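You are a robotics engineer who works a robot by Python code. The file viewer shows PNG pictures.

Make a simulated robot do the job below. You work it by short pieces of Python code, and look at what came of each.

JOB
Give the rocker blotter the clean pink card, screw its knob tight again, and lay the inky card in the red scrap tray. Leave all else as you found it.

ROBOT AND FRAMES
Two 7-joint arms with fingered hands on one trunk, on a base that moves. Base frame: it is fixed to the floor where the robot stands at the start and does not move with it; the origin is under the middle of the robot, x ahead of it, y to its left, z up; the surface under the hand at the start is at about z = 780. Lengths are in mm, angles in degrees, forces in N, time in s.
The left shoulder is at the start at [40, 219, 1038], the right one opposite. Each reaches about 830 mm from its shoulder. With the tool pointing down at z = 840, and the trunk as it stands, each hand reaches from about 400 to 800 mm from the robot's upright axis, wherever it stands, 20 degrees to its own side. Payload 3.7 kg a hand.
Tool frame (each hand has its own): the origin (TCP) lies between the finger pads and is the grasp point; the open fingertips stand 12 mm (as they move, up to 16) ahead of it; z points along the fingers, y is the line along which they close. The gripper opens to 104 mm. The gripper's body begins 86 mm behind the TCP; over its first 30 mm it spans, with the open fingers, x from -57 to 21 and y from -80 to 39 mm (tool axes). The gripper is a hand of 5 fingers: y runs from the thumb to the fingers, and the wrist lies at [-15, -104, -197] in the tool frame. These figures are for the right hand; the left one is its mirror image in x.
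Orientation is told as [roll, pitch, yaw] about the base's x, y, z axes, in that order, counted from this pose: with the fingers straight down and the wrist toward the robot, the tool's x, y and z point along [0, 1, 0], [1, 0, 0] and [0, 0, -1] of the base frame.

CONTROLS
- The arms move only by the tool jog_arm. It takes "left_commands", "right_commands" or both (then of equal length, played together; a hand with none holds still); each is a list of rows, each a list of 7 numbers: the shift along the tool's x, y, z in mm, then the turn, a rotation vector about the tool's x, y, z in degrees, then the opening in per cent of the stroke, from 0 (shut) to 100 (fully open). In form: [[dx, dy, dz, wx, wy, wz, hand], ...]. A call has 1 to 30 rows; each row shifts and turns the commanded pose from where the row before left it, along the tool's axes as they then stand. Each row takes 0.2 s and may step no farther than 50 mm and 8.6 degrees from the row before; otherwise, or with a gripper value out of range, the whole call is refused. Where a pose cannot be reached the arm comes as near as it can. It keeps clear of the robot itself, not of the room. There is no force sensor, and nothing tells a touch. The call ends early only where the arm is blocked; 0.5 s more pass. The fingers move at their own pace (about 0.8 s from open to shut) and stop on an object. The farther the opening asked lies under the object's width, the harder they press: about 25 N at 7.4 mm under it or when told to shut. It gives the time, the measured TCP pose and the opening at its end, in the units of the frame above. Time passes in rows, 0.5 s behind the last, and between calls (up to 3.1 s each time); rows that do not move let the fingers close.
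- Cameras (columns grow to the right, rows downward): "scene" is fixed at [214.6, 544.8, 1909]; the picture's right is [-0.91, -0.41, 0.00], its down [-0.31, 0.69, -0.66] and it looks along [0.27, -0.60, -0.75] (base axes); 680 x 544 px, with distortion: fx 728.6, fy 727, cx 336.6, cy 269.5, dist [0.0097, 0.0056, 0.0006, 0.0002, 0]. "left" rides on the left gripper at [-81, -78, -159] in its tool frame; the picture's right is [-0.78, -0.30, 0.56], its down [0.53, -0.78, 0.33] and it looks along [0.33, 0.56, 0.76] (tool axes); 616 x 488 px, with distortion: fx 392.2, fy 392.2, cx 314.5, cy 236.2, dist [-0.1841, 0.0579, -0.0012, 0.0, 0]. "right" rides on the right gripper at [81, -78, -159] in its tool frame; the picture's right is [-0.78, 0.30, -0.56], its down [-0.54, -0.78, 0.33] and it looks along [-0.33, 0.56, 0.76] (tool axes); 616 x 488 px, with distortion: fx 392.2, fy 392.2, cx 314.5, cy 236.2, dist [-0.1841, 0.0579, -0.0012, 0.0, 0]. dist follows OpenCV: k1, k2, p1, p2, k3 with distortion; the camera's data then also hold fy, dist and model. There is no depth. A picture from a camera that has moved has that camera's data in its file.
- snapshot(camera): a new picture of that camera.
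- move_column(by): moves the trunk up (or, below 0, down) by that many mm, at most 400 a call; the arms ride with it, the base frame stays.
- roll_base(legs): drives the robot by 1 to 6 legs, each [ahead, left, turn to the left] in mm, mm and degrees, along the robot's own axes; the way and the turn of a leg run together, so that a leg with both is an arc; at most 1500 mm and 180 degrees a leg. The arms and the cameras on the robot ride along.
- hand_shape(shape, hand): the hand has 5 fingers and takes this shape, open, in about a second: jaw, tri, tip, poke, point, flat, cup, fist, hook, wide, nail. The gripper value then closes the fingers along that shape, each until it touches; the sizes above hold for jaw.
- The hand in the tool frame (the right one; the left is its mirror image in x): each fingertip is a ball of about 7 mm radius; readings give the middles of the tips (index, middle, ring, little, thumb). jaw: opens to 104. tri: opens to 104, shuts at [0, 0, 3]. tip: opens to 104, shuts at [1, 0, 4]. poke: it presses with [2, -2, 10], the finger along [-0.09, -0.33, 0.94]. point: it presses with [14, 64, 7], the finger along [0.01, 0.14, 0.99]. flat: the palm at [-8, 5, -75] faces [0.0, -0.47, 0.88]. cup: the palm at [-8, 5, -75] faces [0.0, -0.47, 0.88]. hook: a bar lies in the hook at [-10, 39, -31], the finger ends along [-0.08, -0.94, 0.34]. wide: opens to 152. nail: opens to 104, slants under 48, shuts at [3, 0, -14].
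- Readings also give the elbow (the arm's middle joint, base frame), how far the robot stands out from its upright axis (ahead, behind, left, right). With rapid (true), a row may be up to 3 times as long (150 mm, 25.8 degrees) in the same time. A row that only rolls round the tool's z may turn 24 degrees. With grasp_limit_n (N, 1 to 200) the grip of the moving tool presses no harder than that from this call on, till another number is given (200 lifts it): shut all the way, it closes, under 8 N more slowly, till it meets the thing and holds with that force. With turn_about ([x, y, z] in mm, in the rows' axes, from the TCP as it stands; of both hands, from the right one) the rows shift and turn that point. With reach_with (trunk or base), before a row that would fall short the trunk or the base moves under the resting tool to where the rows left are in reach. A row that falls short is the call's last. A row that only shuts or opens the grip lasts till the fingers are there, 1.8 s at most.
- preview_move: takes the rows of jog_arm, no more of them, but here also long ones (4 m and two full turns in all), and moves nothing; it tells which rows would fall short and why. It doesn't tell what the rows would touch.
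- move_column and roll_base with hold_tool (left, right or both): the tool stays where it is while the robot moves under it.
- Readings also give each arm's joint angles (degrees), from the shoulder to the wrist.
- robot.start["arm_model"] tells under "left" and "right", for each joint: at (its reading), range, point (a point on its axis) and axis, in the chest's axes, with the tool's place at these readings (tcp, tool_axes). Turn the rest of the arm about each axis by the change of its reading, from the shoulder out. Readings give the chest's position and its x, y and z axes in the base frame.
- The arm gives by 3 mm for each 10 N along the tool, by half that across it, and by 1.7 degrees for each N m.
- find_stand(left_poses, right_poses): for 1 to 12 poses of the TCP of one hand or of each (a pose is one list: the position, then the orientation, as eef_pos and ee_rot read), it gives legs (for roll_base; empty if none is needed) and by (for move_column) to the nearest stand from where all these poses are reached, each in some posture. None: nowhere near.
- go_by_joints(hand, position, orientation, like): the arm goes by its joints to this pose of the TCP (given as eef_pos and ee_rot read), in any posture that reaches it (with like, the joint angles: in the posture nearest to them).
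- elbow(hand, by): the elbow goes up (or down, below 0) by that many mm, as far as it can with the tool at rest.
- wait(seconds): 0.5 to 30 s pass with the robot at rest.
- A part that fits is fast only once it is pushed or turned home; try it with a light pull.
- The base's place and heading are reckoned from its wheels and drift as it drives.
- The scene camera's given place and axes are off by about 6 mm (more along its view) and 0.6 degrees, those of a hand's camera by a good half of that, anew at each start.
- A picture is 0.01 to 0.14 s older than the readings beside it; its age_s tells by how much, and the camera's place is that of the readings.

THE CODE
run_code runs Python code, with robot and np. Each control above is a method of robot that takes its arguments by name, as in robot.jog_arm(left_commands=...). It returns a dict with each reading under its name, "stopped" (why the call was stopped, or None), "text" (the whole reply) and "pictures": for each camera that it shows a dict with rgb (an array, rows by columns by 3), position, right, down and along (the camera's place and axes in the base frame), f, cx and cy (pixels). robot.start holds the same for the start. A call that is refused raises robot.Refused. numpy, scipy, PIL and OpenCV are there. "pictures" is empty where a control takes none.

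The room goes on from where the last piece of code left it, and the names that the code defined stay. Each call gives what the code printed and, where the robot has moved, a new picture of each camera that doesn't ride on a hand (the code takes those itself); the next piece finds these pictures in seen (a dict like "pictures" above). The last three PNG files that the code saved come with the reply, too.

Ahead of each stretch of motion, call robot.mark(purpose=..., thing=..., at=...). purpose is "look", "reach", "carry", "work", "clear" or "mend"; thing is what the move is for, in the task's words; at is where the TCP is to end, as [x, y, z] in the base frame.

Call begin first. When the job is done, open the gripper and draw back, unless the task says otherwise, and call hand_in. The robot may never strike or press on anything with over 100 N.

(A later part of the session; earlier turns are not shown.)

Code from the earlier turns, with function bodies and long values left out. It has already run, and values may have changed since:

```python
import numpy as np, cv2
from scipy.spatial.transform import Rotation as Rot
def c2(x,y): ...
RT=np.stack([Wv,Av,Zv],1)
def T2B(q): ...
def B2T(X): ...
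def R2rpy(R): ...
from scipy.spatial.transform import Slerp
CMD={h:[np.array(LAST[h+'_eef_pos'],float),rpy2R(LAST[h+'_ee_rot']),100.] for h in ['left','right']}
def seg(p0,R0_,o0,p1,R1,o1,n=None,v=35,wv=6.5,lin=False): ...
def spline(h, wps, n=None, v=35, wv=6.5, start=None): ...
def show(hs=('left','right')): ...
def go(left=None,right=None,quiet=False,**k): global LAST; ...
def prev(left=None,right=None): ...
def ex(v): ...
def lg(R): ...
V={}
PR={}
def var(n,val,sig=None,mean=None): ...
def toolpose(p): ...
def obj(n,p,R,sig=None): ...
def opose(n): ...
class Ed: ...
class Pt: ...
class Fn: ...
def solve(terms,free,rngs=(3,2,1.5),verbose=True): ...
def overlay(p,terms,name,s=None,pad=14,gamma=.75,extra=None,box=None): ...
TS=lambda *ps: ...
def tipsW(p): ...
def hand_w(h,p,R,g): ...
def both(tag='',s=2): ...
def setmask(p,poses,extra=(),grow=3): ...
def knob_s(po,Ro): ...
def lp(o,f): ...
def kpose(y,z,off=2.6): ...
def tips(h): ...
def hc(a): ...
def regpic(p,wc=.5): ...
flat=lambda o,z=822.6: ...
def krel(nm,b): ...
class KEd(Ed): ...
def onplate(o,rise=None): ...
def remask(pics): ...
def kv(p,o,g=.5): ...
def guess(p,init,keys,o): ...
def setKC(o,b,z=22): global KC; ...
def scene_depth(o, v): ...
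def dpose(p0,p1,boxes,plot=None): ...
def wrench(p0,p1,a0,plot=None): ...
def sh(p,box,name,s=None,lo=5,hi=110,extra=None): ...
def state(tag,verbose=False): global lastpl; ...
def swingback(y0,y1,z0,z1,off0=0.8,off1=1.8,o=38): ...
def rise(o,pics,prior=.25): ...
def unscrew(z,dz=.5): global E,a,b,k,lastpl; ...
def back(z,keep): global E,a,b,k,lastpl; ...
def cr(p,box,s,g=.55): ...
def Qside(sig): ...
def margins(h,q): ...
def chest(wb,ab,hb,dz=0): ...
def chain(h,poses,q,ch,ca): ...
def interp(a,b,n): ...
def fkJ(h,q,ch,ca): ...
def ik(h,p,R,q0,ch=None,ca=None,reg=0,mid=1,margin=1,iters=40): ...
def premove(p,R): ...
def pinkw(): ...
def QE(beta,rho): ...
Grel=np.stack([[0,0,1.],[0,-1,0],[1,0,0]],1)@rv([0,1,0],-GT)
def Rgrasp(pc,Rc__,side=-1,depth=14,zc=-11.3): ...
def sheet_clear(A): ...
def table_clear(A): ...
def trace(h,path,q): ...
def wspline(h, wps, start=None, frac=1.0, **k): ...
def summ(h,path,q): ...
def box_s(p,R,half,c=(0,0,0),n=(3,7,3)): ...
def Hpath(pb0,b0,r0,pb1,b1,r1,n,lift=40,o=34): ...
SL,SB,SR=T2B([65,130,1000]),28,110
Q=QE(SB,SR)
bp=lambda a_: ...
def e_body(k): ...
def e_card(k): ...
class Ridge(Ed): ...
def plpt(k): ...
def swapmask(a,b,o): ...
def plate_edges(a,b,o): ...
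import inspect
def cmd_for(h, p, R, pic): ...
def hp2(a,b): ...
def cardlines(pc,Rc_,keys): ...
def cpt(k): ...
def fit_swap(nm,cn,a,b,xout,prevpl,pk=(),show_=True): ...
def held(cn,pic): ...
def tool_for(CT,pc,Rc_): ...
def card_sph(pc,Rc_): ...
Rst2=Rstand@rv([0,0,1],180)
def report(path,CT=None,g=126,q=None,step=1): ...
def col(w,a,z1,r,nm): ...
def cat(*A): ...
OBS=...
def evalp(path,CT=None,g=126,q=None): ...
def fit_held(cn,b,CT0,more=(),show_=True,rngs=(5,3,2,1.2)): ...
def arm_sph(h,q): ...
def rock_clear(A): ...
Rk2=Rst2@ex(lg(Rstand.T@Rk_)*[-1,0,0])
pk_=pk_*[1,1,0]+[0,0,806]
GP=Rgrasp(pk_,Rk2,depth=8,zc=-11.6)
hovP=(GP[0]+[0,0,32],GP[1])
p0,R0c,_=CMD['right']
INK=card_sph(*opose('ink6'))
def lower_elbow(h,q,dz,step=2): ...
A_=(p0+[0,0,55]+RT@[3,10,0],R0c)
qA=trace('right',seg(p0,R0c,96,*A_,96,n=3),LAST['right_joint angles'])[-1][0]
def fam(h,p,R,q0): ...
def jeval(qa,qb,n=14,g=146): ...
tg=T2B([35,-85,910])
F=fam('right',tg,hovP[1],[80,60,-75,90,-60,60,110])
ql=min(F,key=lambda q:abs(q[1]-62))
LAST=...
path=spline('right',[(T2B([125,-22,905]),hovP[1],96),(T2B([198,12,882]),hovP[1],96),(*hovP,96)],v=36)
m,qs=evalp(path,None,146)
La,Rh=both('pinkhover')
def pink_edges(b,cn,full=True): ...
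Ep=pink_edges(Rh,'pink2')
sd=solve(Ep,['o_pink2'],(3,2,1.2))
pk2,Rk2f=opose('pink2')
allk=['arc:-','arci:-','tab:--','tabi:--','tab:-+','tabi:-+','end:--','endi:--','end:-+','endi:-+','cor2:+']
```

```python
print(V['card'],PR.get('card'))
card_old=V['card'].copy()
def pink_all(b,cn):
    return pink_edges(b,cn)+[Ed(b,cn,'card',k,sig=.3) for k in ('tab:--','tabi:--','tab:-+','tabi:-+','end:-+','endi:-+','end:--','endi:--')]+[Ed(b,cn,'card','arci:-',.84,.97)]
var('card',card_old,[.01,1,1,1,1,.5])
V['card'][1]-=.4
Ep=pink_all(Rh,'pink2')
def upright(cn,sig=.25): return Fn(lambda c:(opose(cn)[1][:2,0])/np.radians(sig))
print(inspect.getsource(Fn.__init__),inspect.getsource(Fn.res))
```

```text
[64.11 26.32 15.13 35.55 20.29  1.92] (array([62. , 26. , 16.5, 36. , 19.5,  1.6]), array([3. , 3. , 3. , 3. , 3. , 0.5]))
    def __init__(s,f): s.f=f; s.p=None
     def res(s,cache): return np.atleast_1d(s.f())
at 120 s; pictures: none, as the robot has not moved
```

```python
def upright(cn,sig=.25): return Fn(lambda:(opose(cn)[1][:2,0])/np.radians(sig))
# seed with the lit top face of the tabs
def cpm(sx,sy,yin,zin):
    def f():
        hl,hw,he,D,tl,t=V['card']; return [sx*hw,sy*(hl-yin(hl,tl,t)),-zin(he,t)]
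    return f
sd=[(cpm(-1,-1,lambda hl,tl,t:t/2,lambda he,t:t/2),(302.2,214.3)),(cpm(-1,-1,lambda hl,tl,t:tl-t/2,lambda he,t:t/2),(292.6,237.6)),(cpm(-1,1,lambda hl,tl,t:tl-t/2,lambda he,t:t/2),(233.8,380.5)),(cpm(-1,1,lambda hl,tl,t:t/2,lambda he,t:t/2),(219.6,416.8)),(cpm(-1,1,lambda hl,tl,t:t/2,lambda he,t:he-t/2),(243.8,427.6))]
P5=[Pt(Rh,'k%d'%i,uv,.15,lp('pink2',f)) for i,(f,uv) in enumerate(sd)]
solve(pink_edges(Rh,'pink2')+P5+[upright('pink2')],['o_pink2','card'],(2,1.2)); print(V['card'])
s=solve(Ep+[upright('pink2')],['o_pink2','card'],(1.2,1.0,1.0)); print(V['card'],s['card'])
pk2,Rk2f=opose('pink2'); print(B2T(pk2),lg(Rst2.T@Rk2f))
overlay(Rh,Ep,'a.png',gamma=1,box=(230,200,335,300),extra=cardlines(pk2,Rk2f,allk))
overlay(Rh,Ep,'b.png',gamma=1,box=(165,340,295,440),extra=cardlines(pk2,Rk2f,allk))
```

```text
n 126 median px 0.164 rms 0.331
[64.11 27.23 16.51 35.98 20.04  1.67]
n 172 median px 0.143 rms 0.284
[64.11 27.26 15.79 36.06 20.03  1.84] [0.01 0.14 0.21 0.08 0.06 0.04]
[198.23  16.45 805.75] [ 0.93  0.18 -0.24]
at 120 s; pictures: a.png, b.png
```

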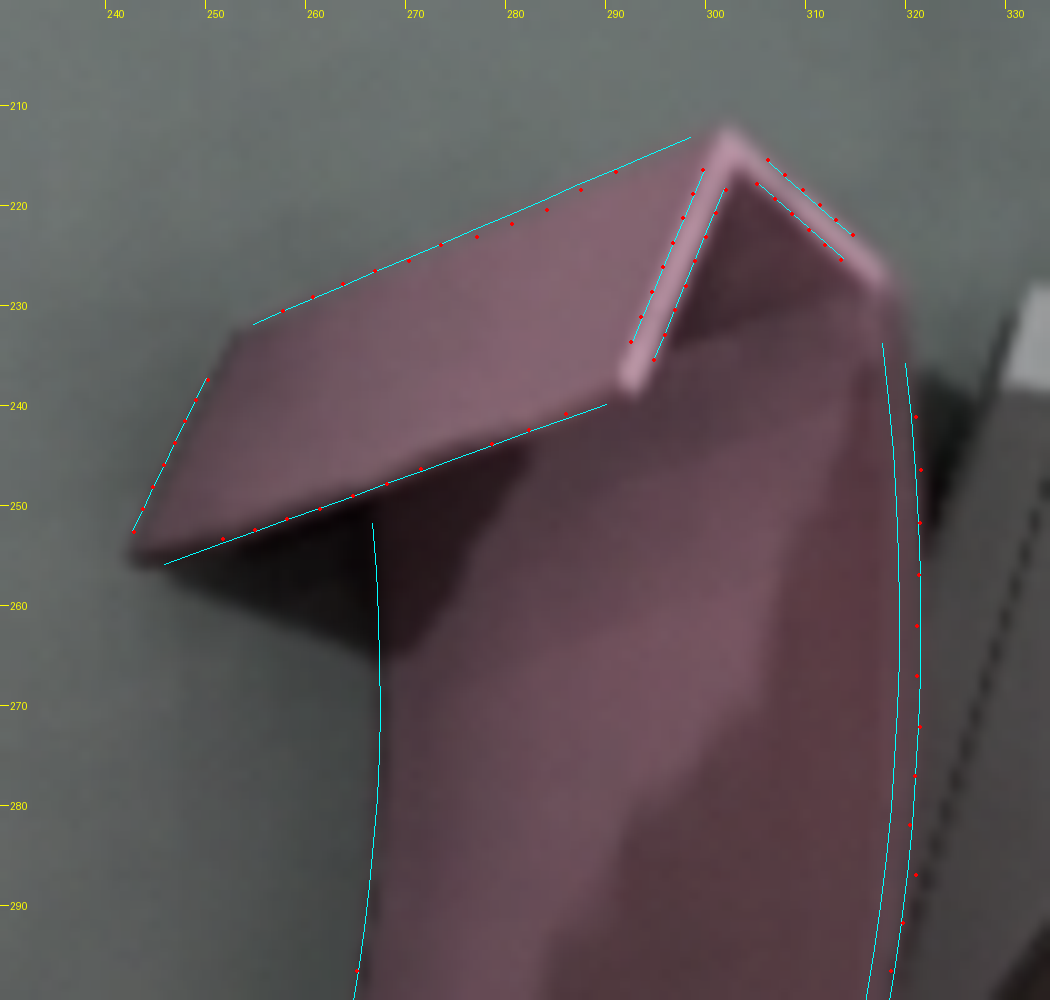

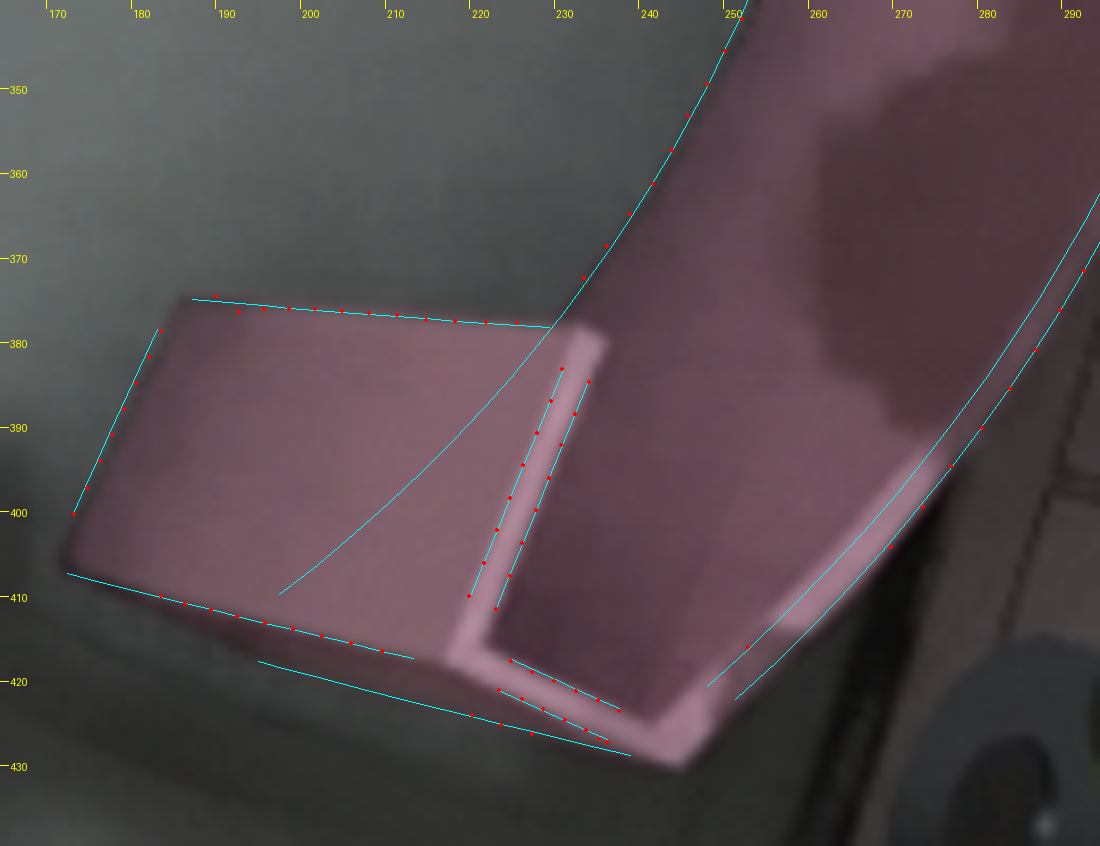

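```python
def Rgrasp2(pc,Rc_,depth,zc=-11.3,dy=0): return pc+Rc_@np.array([-(V['card'][1]-depth),dy,zc]),Rc_@Grel
G=cmd_for('right',*Rgrasp2(pk2,Rk2f,7.5,-11.4,1.2),Rh)
print(B2T(G[0]),lg(CMD['right'][1].T@G[1]))
go(right=seg(*CMD['right'],G[0],G[1],92,n=4)+[(G[0],G[1],92),(G[0],G[1],72)],grasp_limit_n=12)
print(tips('right'))
La,Rg=both('pinkgrip')
def fit_pink(cn,b,init,more=(),show_=True,rngs=(4,2.5,1.5,1.0),free=()):
    obj(cn,*init,[5]*3+[5]*3); b.pop('mask',None)
    E0=[Ed(b,cn,'card','arc:-',.06,.5),Ed(b,cn,'card','arci:+',.25,.75),Ed(b,cn,'card','tip:+',.08,.92),Ed(b,cn,'card','tipi:-',.08,.92),Ed(b,cn,'card','cor:-',.2,.95),Ed(b,cn,'card','tab:++'),Ed(b,cn,'card','tab:+-'),Ed(b,cn,'card','cor:+',.1,.7)]
    solve(E0+list(more),['o_'+cn],rngs[:3],verbose=False)
    E1=E0+[Ed(b,cn,'card',k,sig=.3) for k in ('tabi:--','tabi:-+')]
    sd=solve(E1+list(more),['o_'+cn]+list(free),(1.5,1.0))
    pc,Rc_=opose(cn); tp,tR=toolpose(b); print('tips in card',(tipsW(b)-pc)@Rc_)
    print('card in tool',tR.T@(pc-tp),lg(Grel@tR.T@Rc_),'sd',sd['o_'+cn])
    if show_: overlay(b,E1,'a.png',gamma=.9)
    return E1
Ep2=fit_pink('pink3',Rg,(pk2,Rk2f))
print(B2T(opose('pink3')[0]),lg(Rst2.T@opose('pink3')[1]))
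```

```text
[209.63  15.24 825.51] [-0.32 -0.22 -0.07]
right T [210.77  14.58 826.7 ] err [ 1.14 -0.67  1.19] rot err [-0.01  0.02 -0.09] open 119.4 q [78.2, 24.2, -51.6, 34.8, -90.9, 79.0, 103.0]
[[  6.4  71.8  -5.2]
 [-11.2  62.5   1.2]
 [-27.5  61.3  -0.3]
 [-41.1  55.6 -18.4]
 [ -0.6 -67.1  -3.5]]
n 108 median px 0.132 rms 0.32
tips in card [[-24.88 -69.57  -8.06]
 [-21.49 -59.57 -26.11]
 [-25.69 -57.75 -41.87]
 [-45.79 -51.61 -52.03]
 [-24.07  69.51  -9.89]]
card in tool [15.83  1.92 18.29] [-2.21  0.38  0.13] sd [0.16 0.07 0.12 0.08 0.06 0.12]
[197.78  17.32 805.  ] [-1.14  0.67 -0.2 ]
at 122 s; pictures: scene, l.png, r.png, a.png
```

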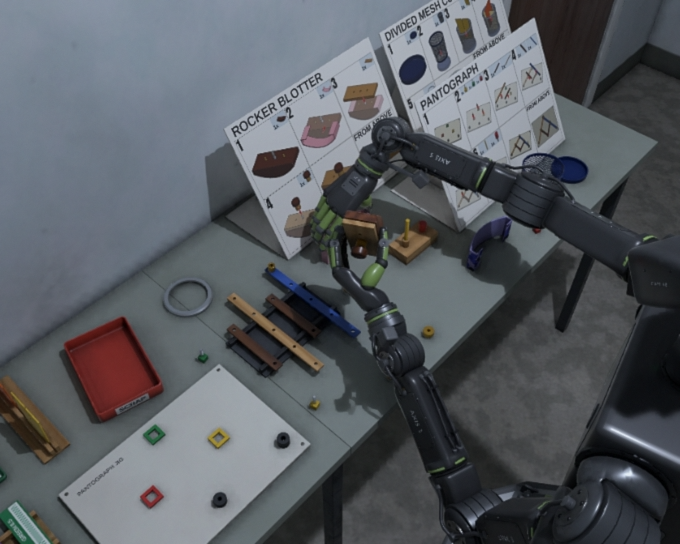

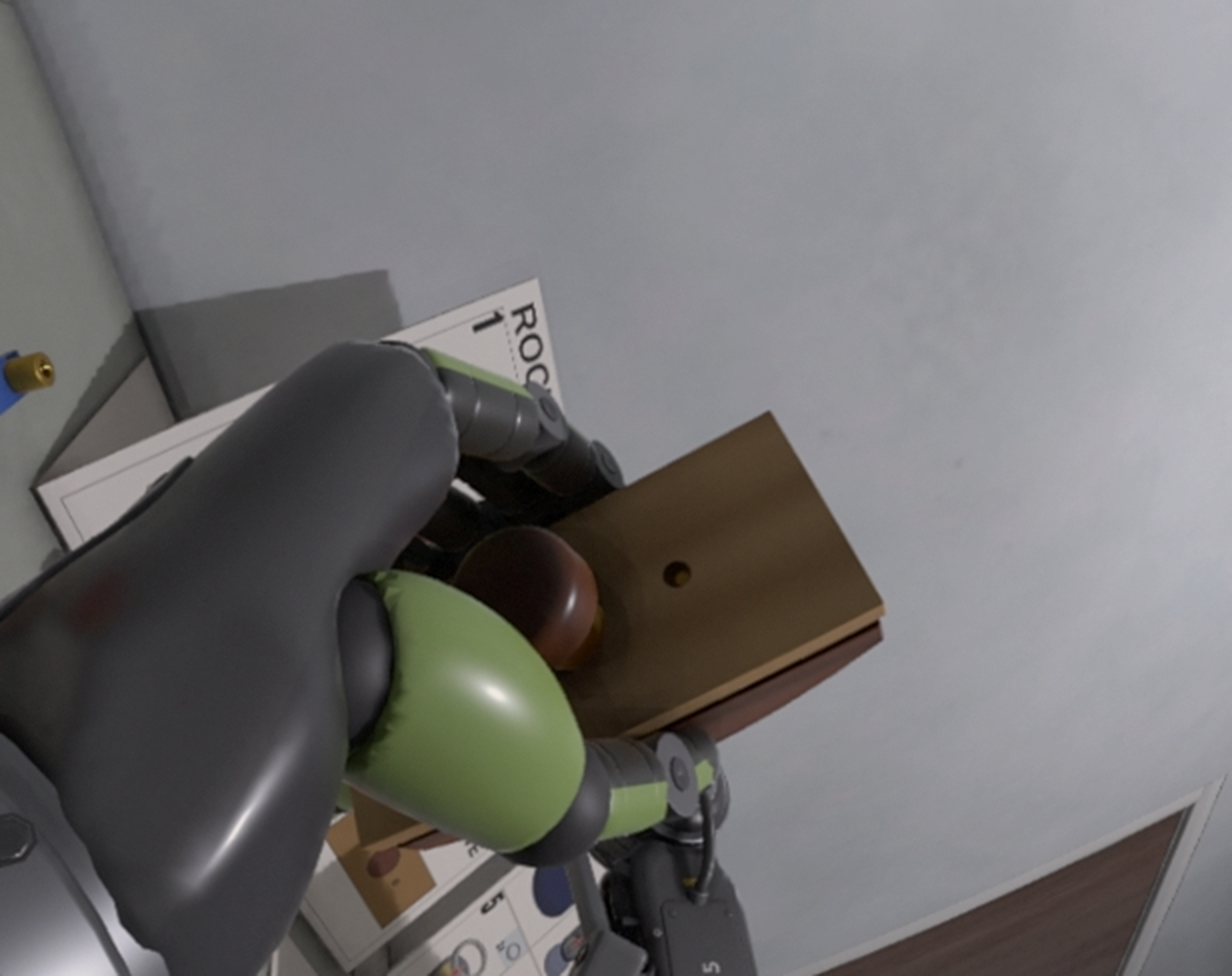

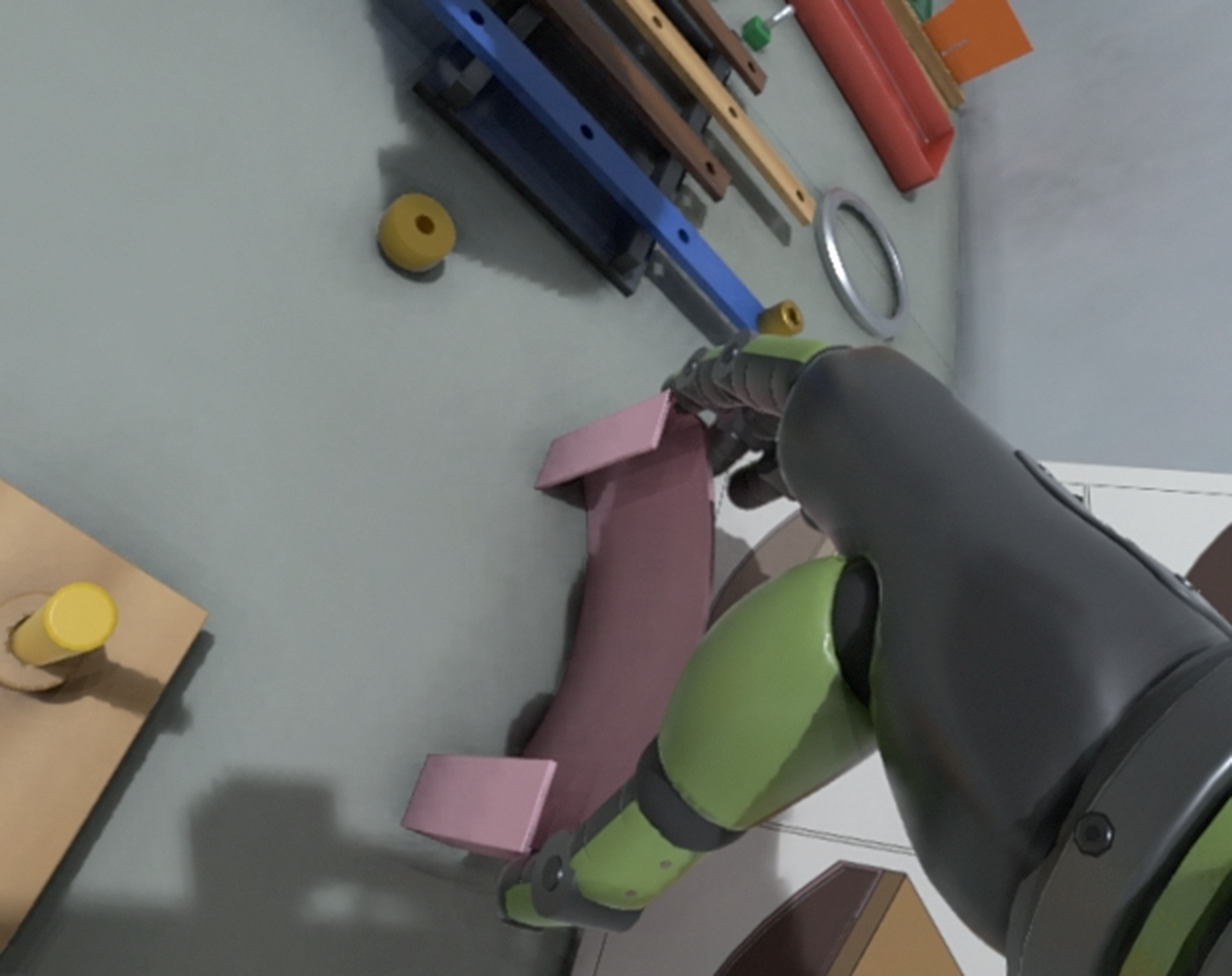

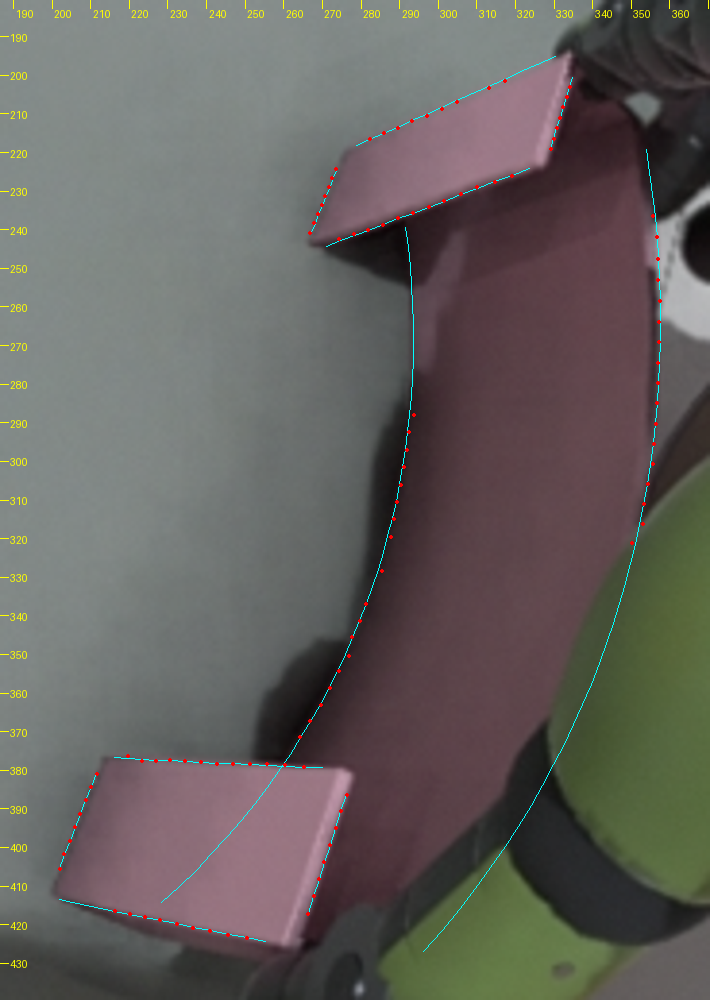

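```python
CT=held('pink3',Rg)
# blotter pose now, from the left camera
obj('pl55',*opose('pl54'),[2]*3+[2]*3); setmask(La,{'left':(*toolpose(La),43.1)},knob_s(*opose('pl55')),2)
E=[Ed(La,'pl55','plate',k) for k in ('tx+','tx-','ty-','h-')]+[Ed(La,'pl55','plate','bx-',.05,.35)]
solve(E,['o_pl55'],(4,2.5,1.5)); pp_,Rp_=opose('pl55'); print(Q.T@(pp_-SL),lg(Q.T@Rp_))
Lh=hand_w('left',*toolpose(La),43.1); BOX=(pp_+Rp_@[0,0,-21],Rp_,[27,64,21])
OBS=cat(OBS,(INK[0],INK[1]+2,['ink']*len(INK[1])))
PRE=tool_for(CT,pp_+Rp_@[-(26.8+27.2+13),0,-8.3],Rp_)
p0,R0c,_=CMD['right']; mR=Slerp([0,1],Rot.from_matrix([R0c,PRE[1]])); M=lambda f:mR(f).as_matrix()
cands={}
for i,(w1,f1,w2,f2,fr) in enumerate([((150,-35,960),.25,(40,-30,1005),.8,.6),((170,-30,965),.35,(60,-35,1015),.85,.6),((170,-30,970),.45,(60,-40,1020),.95,.3),((140,-35,950),.1,(30,-30,990),.6,.6),((160,-25,975),.4,(55,-20,1015),.9,0)]):
    wp=[(p0+RT@[-4,-2,45],R0c,72),(T2B(w1),M(f1),72),(T2B(w2),M(f2),72),(PRE[0]-Rp_[:,0]*14-Rp_[:,2]*28,M(.99),72),(*PRE,72)]
    path=wspline('right',wp,frac=fr,v=30,wv=6); m,qs=evalp(path,CT); cands[i]=path
    print(i,len(path),m.min(0).round(0),m[:-2].min(0).round(0),'arm',min(sheet_clear(arm_sph('right',q)) for q in qs),'j2max',qs[:,1].max().round(0),'dq',np.abs(np.diff(qs,axis=0)).max().round(0),qs[-1].round(0),'step',max(np.linalg.norm(a[0]-b[0]) for a,b in zip(path[1:],path[:-1])).round(0))
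```

```text
n 53 median px 0.073 rms 0.165
[-2.17  1.4   7.8 ] [-0.29  0.5   2.49]
0 22 [ 7. -0. 18. 12. 29. 30.] [ 7. -0. 36. 24. 29. 30.] arm 59.0 j2max 83.0 dq 31.0 [ 13.  40. -34. 134. -74. -34.  77.] step 30.0
1 22 [ 7. -0. 18. 12. 46. 16.] [ 7. -0. 36. 25. 46. 16.] arm 43.0 j2max 76.0 dq 24.0 [  5.  27. -22. 134. -70. -19.  66.] step 28.0
2 24 [ 7. -0. 18. 12. 52. 28.] [ 7. -0. 36. 25. 52. 28.] arm 32.0 j2max 72.0 dq 18.0 [  2.  20. -18. 134. -62. -12.  56.] step 29.0
3 23 [  6.  -1.  18.  12.  22. 143.] [  6.  -1.  32.  20.  22. 143.] arm 62.0 j2max 90.0 dq 37.0 [ 41.  55. -68. 134. -73. -59.  88.] step 31.0
4 22 [ 7. -0. 18. 12. 52. 24.] [ 7. -0. 36. 25. 52. 24.] arm 29.0 j2max 75.0 dq 19.0 [  8.  32. -26. 134. -73. -25.  72.] step 30.0
at 122 s; pictures: none, as the robot has not moved
```

```python
wp=[(p0+RT@[-4,-2,45],R0c,72),(T2B([152,-20,965]),M(.3),72),(T2B([48,-20,1010]),M(.85),72),(PRE[0]-Rp_[:,0]*14-Rp_[:,2]*28,M(.99),72),(*PRE,72)]
path=wspline('right',wp,frac=.3,v=30,wv=6); m,qs=evalp(path,CT)
armc=min(sheet_clear(arm_sph('right',q)) for q in qs)
print(len(path),m.min(0).round(0),m[:-2].min(0).round(0),'arm',armc,'j2max',qs[:,1].max().round(0),qs[-1].round(0),'rock',min(rock_clear(hand_w('right',p,R,126)) for p,R,o in path))
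r=prev(right=path)
if 'every row is in reach' in r['text'] and m[:-2,2:].min()>19 and armc>30:
    robot.mark(purpose='carry',thing='pink card',at=(PRE[0]+Rp_[:,0]*67).tolist())
    go(right=path); show(); print(tips('right'))
    La,Ra=both('pre1')
```

```text
21 [ 7. -0. 18. 12. 32. 36.] [ 7. -0. 36. 25. 32. 36.] arm 39.0 j2max 79.0 [ 23.  48. -47. 134. -74. -45.  82.] rock 43.0
every row is in reach
right fingertips at the last pose, as now bent (base frame): [[438.0, -244.0, 1070.0], [443.0, -264.0, 1068.0], [442.0, -280.0, 1071.0], [424.0, -296.0, 1069.0], [441.0, -295.0, 941.0]]
right T [  -9.09   78.34 1003.5 ] err [ 0.04  0.71 -0.73] rot err [-0.25 -0.14  0.19] open 117.7 q [-1.0, 5.8, -9.3, 134.5, -141.2, 7.5, 128.9]
left T [  66.36  123.98 1012.2 ] err [ 0.58 -1.36 -0.07] rot err [-0.    0.22 -0.4 ] open 43.1 q [24.2, -8.0, -29.1, 94.3, -15.2, -2.1, 133.4]
right T [  -9.09   78.34 1003.5 ] err [ 0.04  0.71 -0.73] rot err [-0.25 -0.14  0.19] open 117.7 q [-1.0, 5.8, -9.3, 134.5, -141.2, 7.5, 128.9]
[[  5.6  72.8  -4.8]
 [-11.3  62.1   1.1]
 [-27.5  61.3  -0.3]
 [-43.2  57.5 -19.3]
 [ -0.1 -66.7  -1.5]]
at 127 s; pictures: scene, l.png, r.png
```

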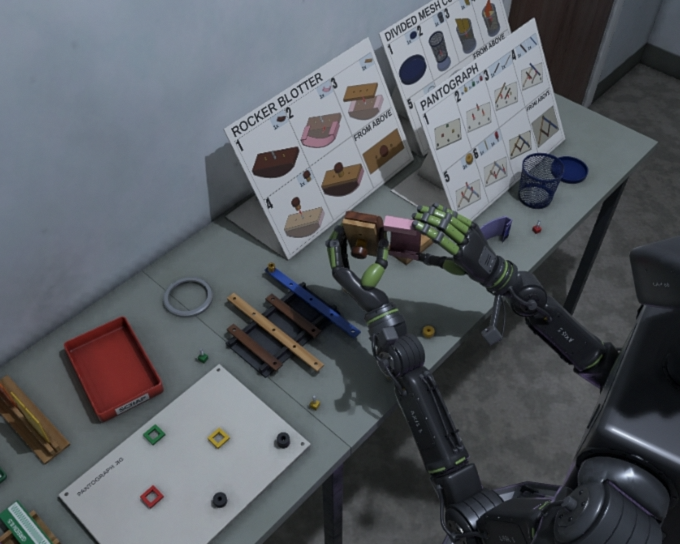

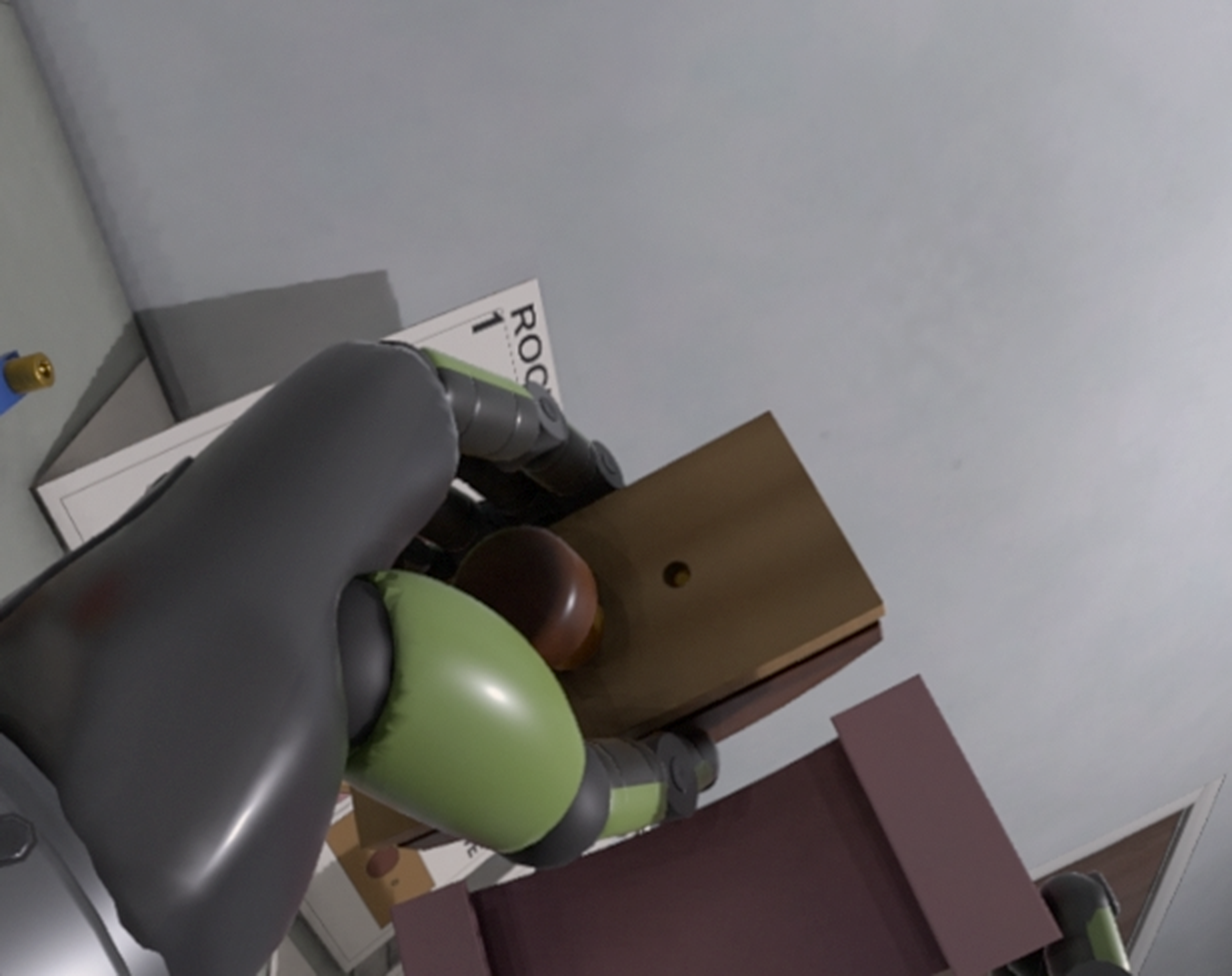

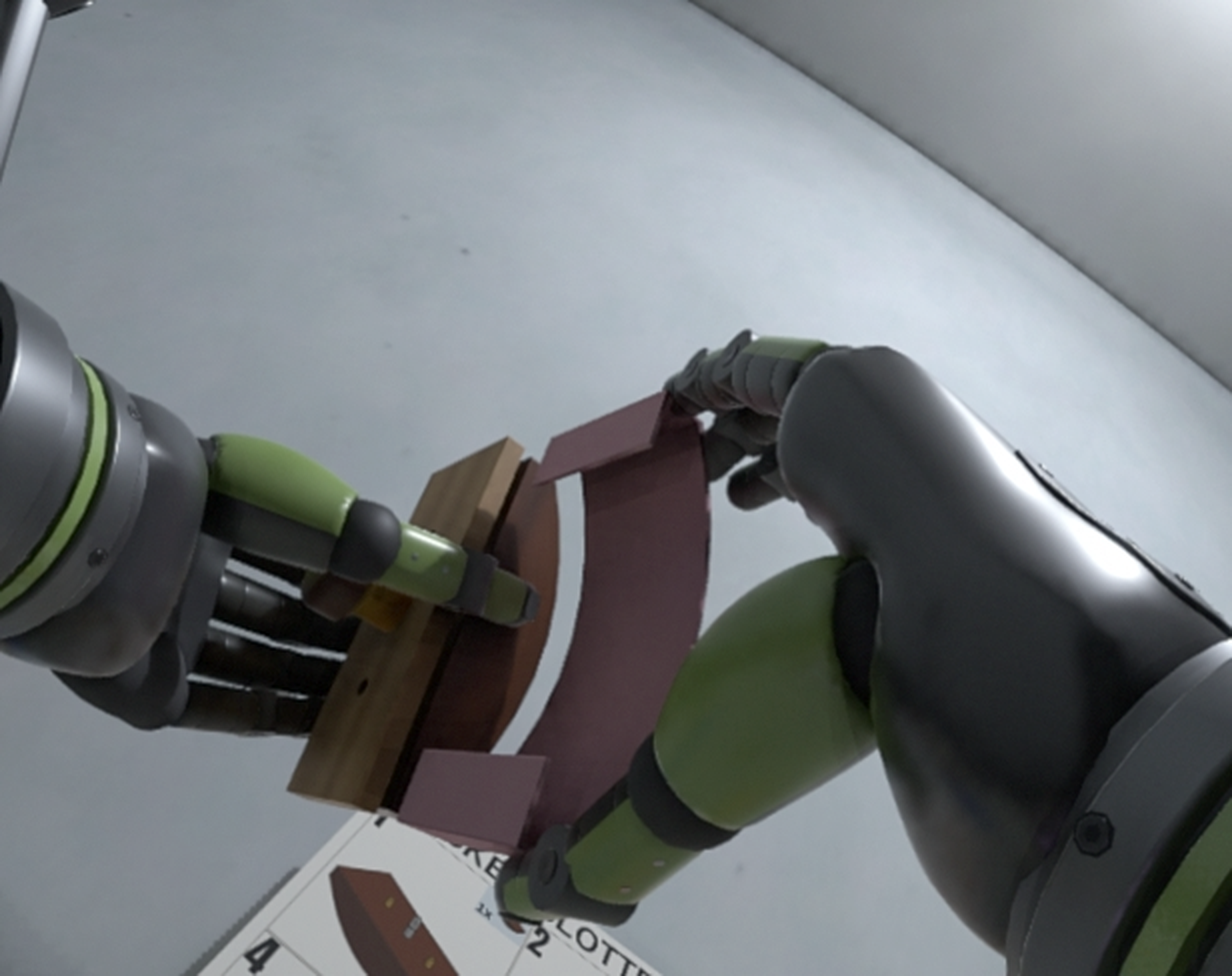

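```python
def fit_all(tag,a,b,plp,bodyrel,CT0,gap=True,free=(),rng0=(5,3,2)):
    pl,bd,cn='pl'+tag,'bd'+tag,'cd'+tag
    obj(pl,*opose(plp),[4]*3+[3]*3); swapmask(a,b,pl)
    Ep=[Ed(a,pl,'plate',k) for k in ('tx+','ty-','h-')]+[Ed(a,pl,'plate','tx-',.03,.2),Ed(a,pl,'plate','bx-',.03,.2)]+[Ed(b,pl,'plate',k) for k in ('ty-','ty+','h+')]+[Ed(b,pl,'plate','tx-',.02,.3),Ed(b,pl,'plate','tx+',.62,1),Ed(b,pl,'plate','tx+',0,.2),Ed(b,pl,'plate','bx-',.02,.3),Ed(b,pl,'plate','bx-',.55,.95)]
    solve(Ep,['o_'+pl]+TS(a,b),rng0,verbose=False)
    p_,R_=opose(pl); obj(bd,p_+R_@bodyrel[0],R_@bodyrel[1],[1,1,1.5,1,1,1])
    Eb=[Ed(b,bd,'body','arc:-',.1,.72),Ed(b,bd,'body','top:-',.03,.3),Ed(b,bd,'body','top:-',.55,.75),Ed(a,bd,'body','arc:-',.0,.36),Ed(a,bd,'body','top:-',.02,.2),Ed(a,bd,'body','end:--')]
    solve(Eb,['o_'+bd],(2.5,1.5),verbose=False)
    tp,tR=toolpose(b); obj(cn,tp+tR@CT0[0],tR@CT0[1],[5]*3+[5]*3)
    bb=dict(b); bb.pop('mask'); aa=dict(a); aa.pop('mask')
    Ec=[Ed(bb,cn,'card','arc:-',.1,.5),Ed(bb,cn,'card','arci:+',.18,.72),Ed(bb,cn,'card','tip:+',.08,.92),Ed(bb,cn,'card','tipi:-',.08,.92),Ed(bb,cn,'card','cor:-',.15,.95),Ed(bb,cn,'card','tab:++'),Ed(bb,cn,'card','tabi:--'),Ed(bb,cn,'card','tabi:-+')]
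    solve(Ec,['o_'+cn],rng0,verbose=False)
    Ec+=[Ed(aa,cn,'card','cor:-',.2,.95),Ed(aa,cn,'card','tab:+-'),Ed(aa,cn,'card','tab:++'),Ed(aa,cn,'card','tab:--'),Ed(aa,cn,'card','tip:-',.05,.88),Ed(aa,cn,'card','cor:+',.65,.95),Ed(aa,cn,'card','arci:+',.15,.38)]
    sd=solve(Ep+Eb+Ec,['o_'+pl,'o_'+bd,'o_'+cn]+TS(a,b)+list(free),(3,2,1.2,1.0))
    return dict(pl=pl,bd=bd,cn=cn,Ep=Ep,Eb=Eb,Ec=Ec,aa=aa,bb=bb,a=a,b=b,sd=sd)
def rep(F):
    pp,Rp__=opose(F['pl']); pb,Rb=opose(F['bd']); pc,Rc_=opose(F['cn']); hw=V['card'][1]
    print('body in plate',Rp__.T@(pb-pp),lg(Rp__.T@Rb))
    print('card lead centre in body',Rb.T@(pc+Rc_[:,0]*hw-pb),'rot',lg(Rb.T@Rc_))
    print('card lead centre in plate',Rp__.T@(pc+Rc_[:,0]*hw-pp),'rot',lg(Rp__.T@Rc_))
    tp,tR=toolpose(F['b']); print('card in tool',tR.T@(pc-tp),lg(Grel@tR.T@Rc_),'tips',((tipsW(F['b'])-pc)@Rc_)[[0,4]].tolist())
def ov(F,cam,name,box=None,gamma=.65):
    p=F[cam]; ts=[]
    for t in F['Ep']+F['Eb']+F['Ec']:
        if t.p['id']==p['id']:
            u=copy.copy(t); u.p=p; ts.append(u)
    overlay(p,ts,name,box=box,gamma=gamma)
import copy
p0_,R0__=opose('pl50'); pb_,Rb_=opose('body'); BR=(R0__.T@(pb_-p0_),R0__.T@Rb_); print(BR[0],lg(BR[1]))
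F=fit_all('A',La,Ra,'pl55',BR,CT); rep(F)
ov(F,'b','a.png'); ov(F,'a','b.png')
```

```text
[  0.     0.18 -10.77] [-0.37 -0.3   0.28]
n 331 median px 0.123 rms 0.255
body in plate [ -0.51   0.14 -10.68] [ 0.1  -0.52  0.1 ]
card lead centre in body [-39.1    0.14   2.88] rot [ 0.31  0.11 -0.39]
card lead centre in plate [-39.63   0.21  -8.16] rot [ 0.42 -0.41 -0.29]
card in tool [16.24  3.02 20.55] [-2.05  0.15 -0.07] tips [[-26.70676744081826, -69.54871533377019, -8.64036910911503], [-24.61665706818559, 70.086073268131, -9.818185195182489]]
at 127 s; pictures: a.png, b.png
```

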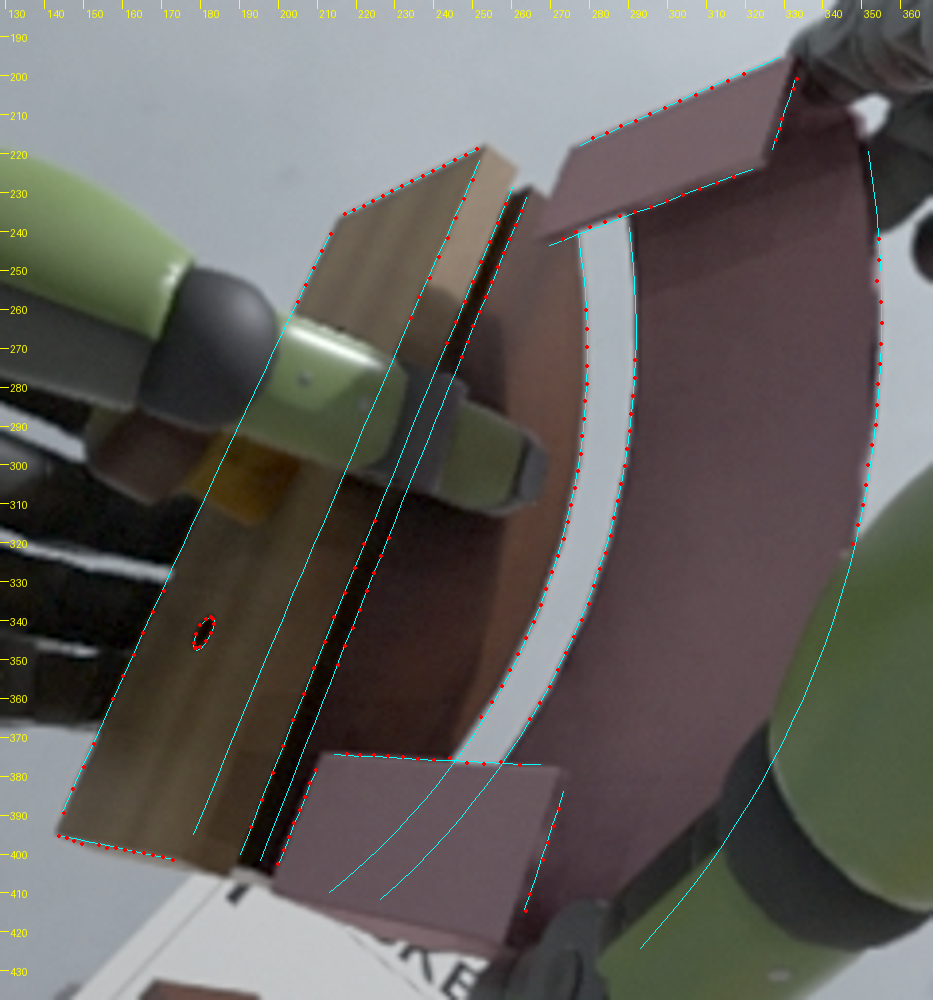

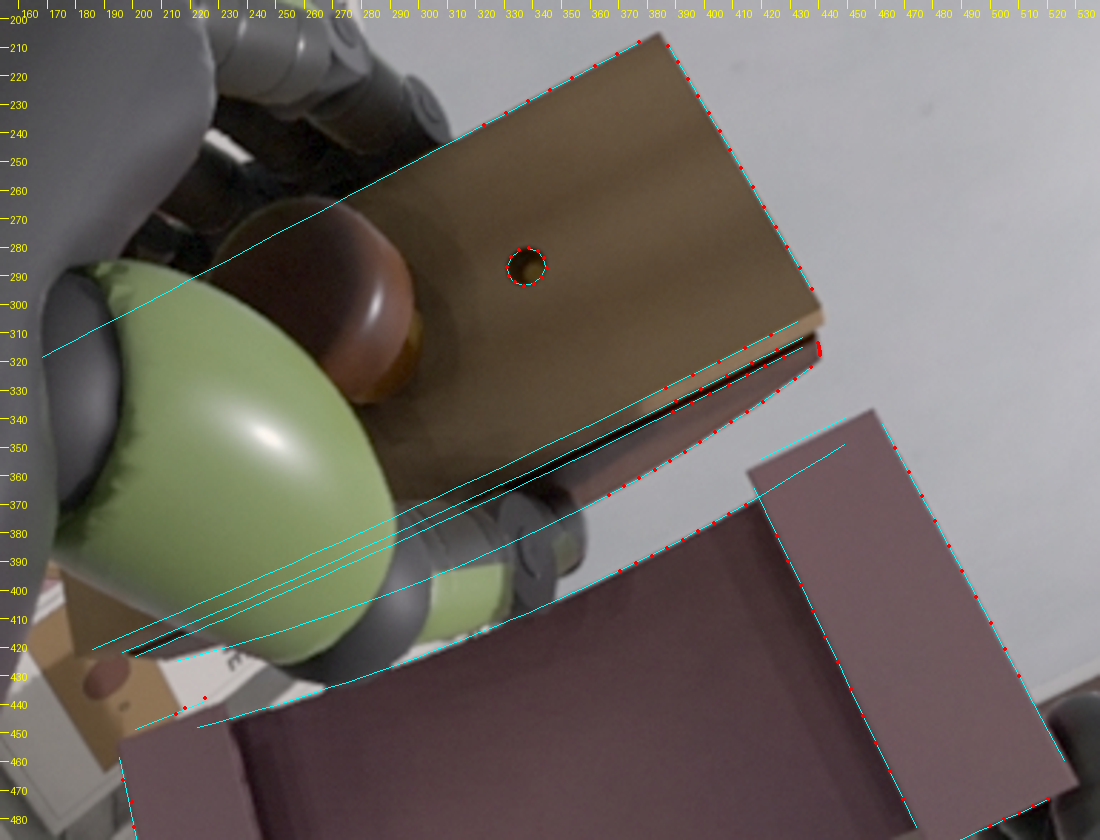

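```python
var('card',V['card'],[.6,1,1,1,1,.5])
EpA=Ep+Ep2
aa=F['aa']; cn=F['cn']
more=[Pt(aa,'q%d'%i,uv,.3,lp(cn,cpt(k))) for i,(k,uv) in enumerate([('c+-',c2(919.5,675)),('t+-',c2(831.5,719)),('c--',c2(1062,937)),('c++',c2(392,905)),('t++',c2(465,882))])]
fr=['o_'+F['pl'],'o_'+F['bd'],'o_'+cn,'o_pink2','o_pink3','card']+TS(La,Ra)
T_=F['Ep']+F['Eb']+F['Ec']+EpA+[upright('pink2',.4)]
solve(T_+more,fr,(3,2))
s=solve(T_,fr,(1.5,1.0)); print(V['card'],s['card']); rep(F)
print(B2T(opose('pink2')[0]),lg(Rst2.T@opose('pink2')[1]))
c={}
for t in F['Ec']+F['Eb']: 
    r_=t.res(c)*t.sig; print(t.p['cam'],t.kind,t.key,len(r_),r_.mean().round(2) if len(r_) else '',r_.std().round(2) if len(r_) else '')
ov(F,'b','a.png',box=(235,180,365,290),gamma=.8); ov(F,'a','b.png',box=(380,290,545,488),gamma=.8); ov(F,'b','c.png',box=(165,350,295,440),gamma=.7)
```

```text
n 651 median px 0.131 rms 0.403
n 627 median px 0.12 rms 0.268
[63.85 26.92 15.36 36.12 19.96  1.77] [0.07 0.04 0.18 0.07 0.04 0.04]
body in plate [ -0.41   0.2  -10.65] [-0.02 -0.6  -0.04]
card lead centre in body [-39.72  -0.07   3.21] rot [ 0.31 -0.55 -0.31]
card lead centre in plate [-40.16   0.16  -7.85] rot [ 0.29 -1.15 -0.35]
card in tool [16.36  2.81 19.95] [-2.16 -0.47 -0.2 ] tips [[-26.060685157459265, -69.79951296016128, -8.717501337511571], [-24.30662667775903, 69.84168776416868, -9.660018773529803]]
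[197.76  16.14 806.71] [ 0.97 -0.19 -0.21]
right card arc:- 16 -0.15 0.25
right card arci:+ 22 0.15 0.2
right card tip:+ 11 0.07 0.3
right card tipi:- 12 -0.19 0.17
right card cor:- 11 0.12 0.04
right card tab:++ 8 0.09 0.04
right card tabi:-- 5 0.02 0.13
right card tabi:-+ 6 -0.01 0.14
left card cor:- 10 -0.07 0.06
left card tab:+- 8 0.08 0.03
left card tab:++ 8 -0.09 0.15
left card tab:-- 5 0.04 0.08
left card tip:- 11 0.08 0.07
left card cor:+ 2 -0.49 0.49
left card arci:+ 9 -0.19 0.06
right body arc:- 25 -0.1 0.26
right body top:- 11 0.01 0.1
right body top:- 8 0.14 0.1
left body arc:- 14 0.04 0.1
left body top:- 7 -0.05 0.07
left body end:-- 6 -0.03 0.11
at 127 s; pictures: a.png, b.png, c.png
```

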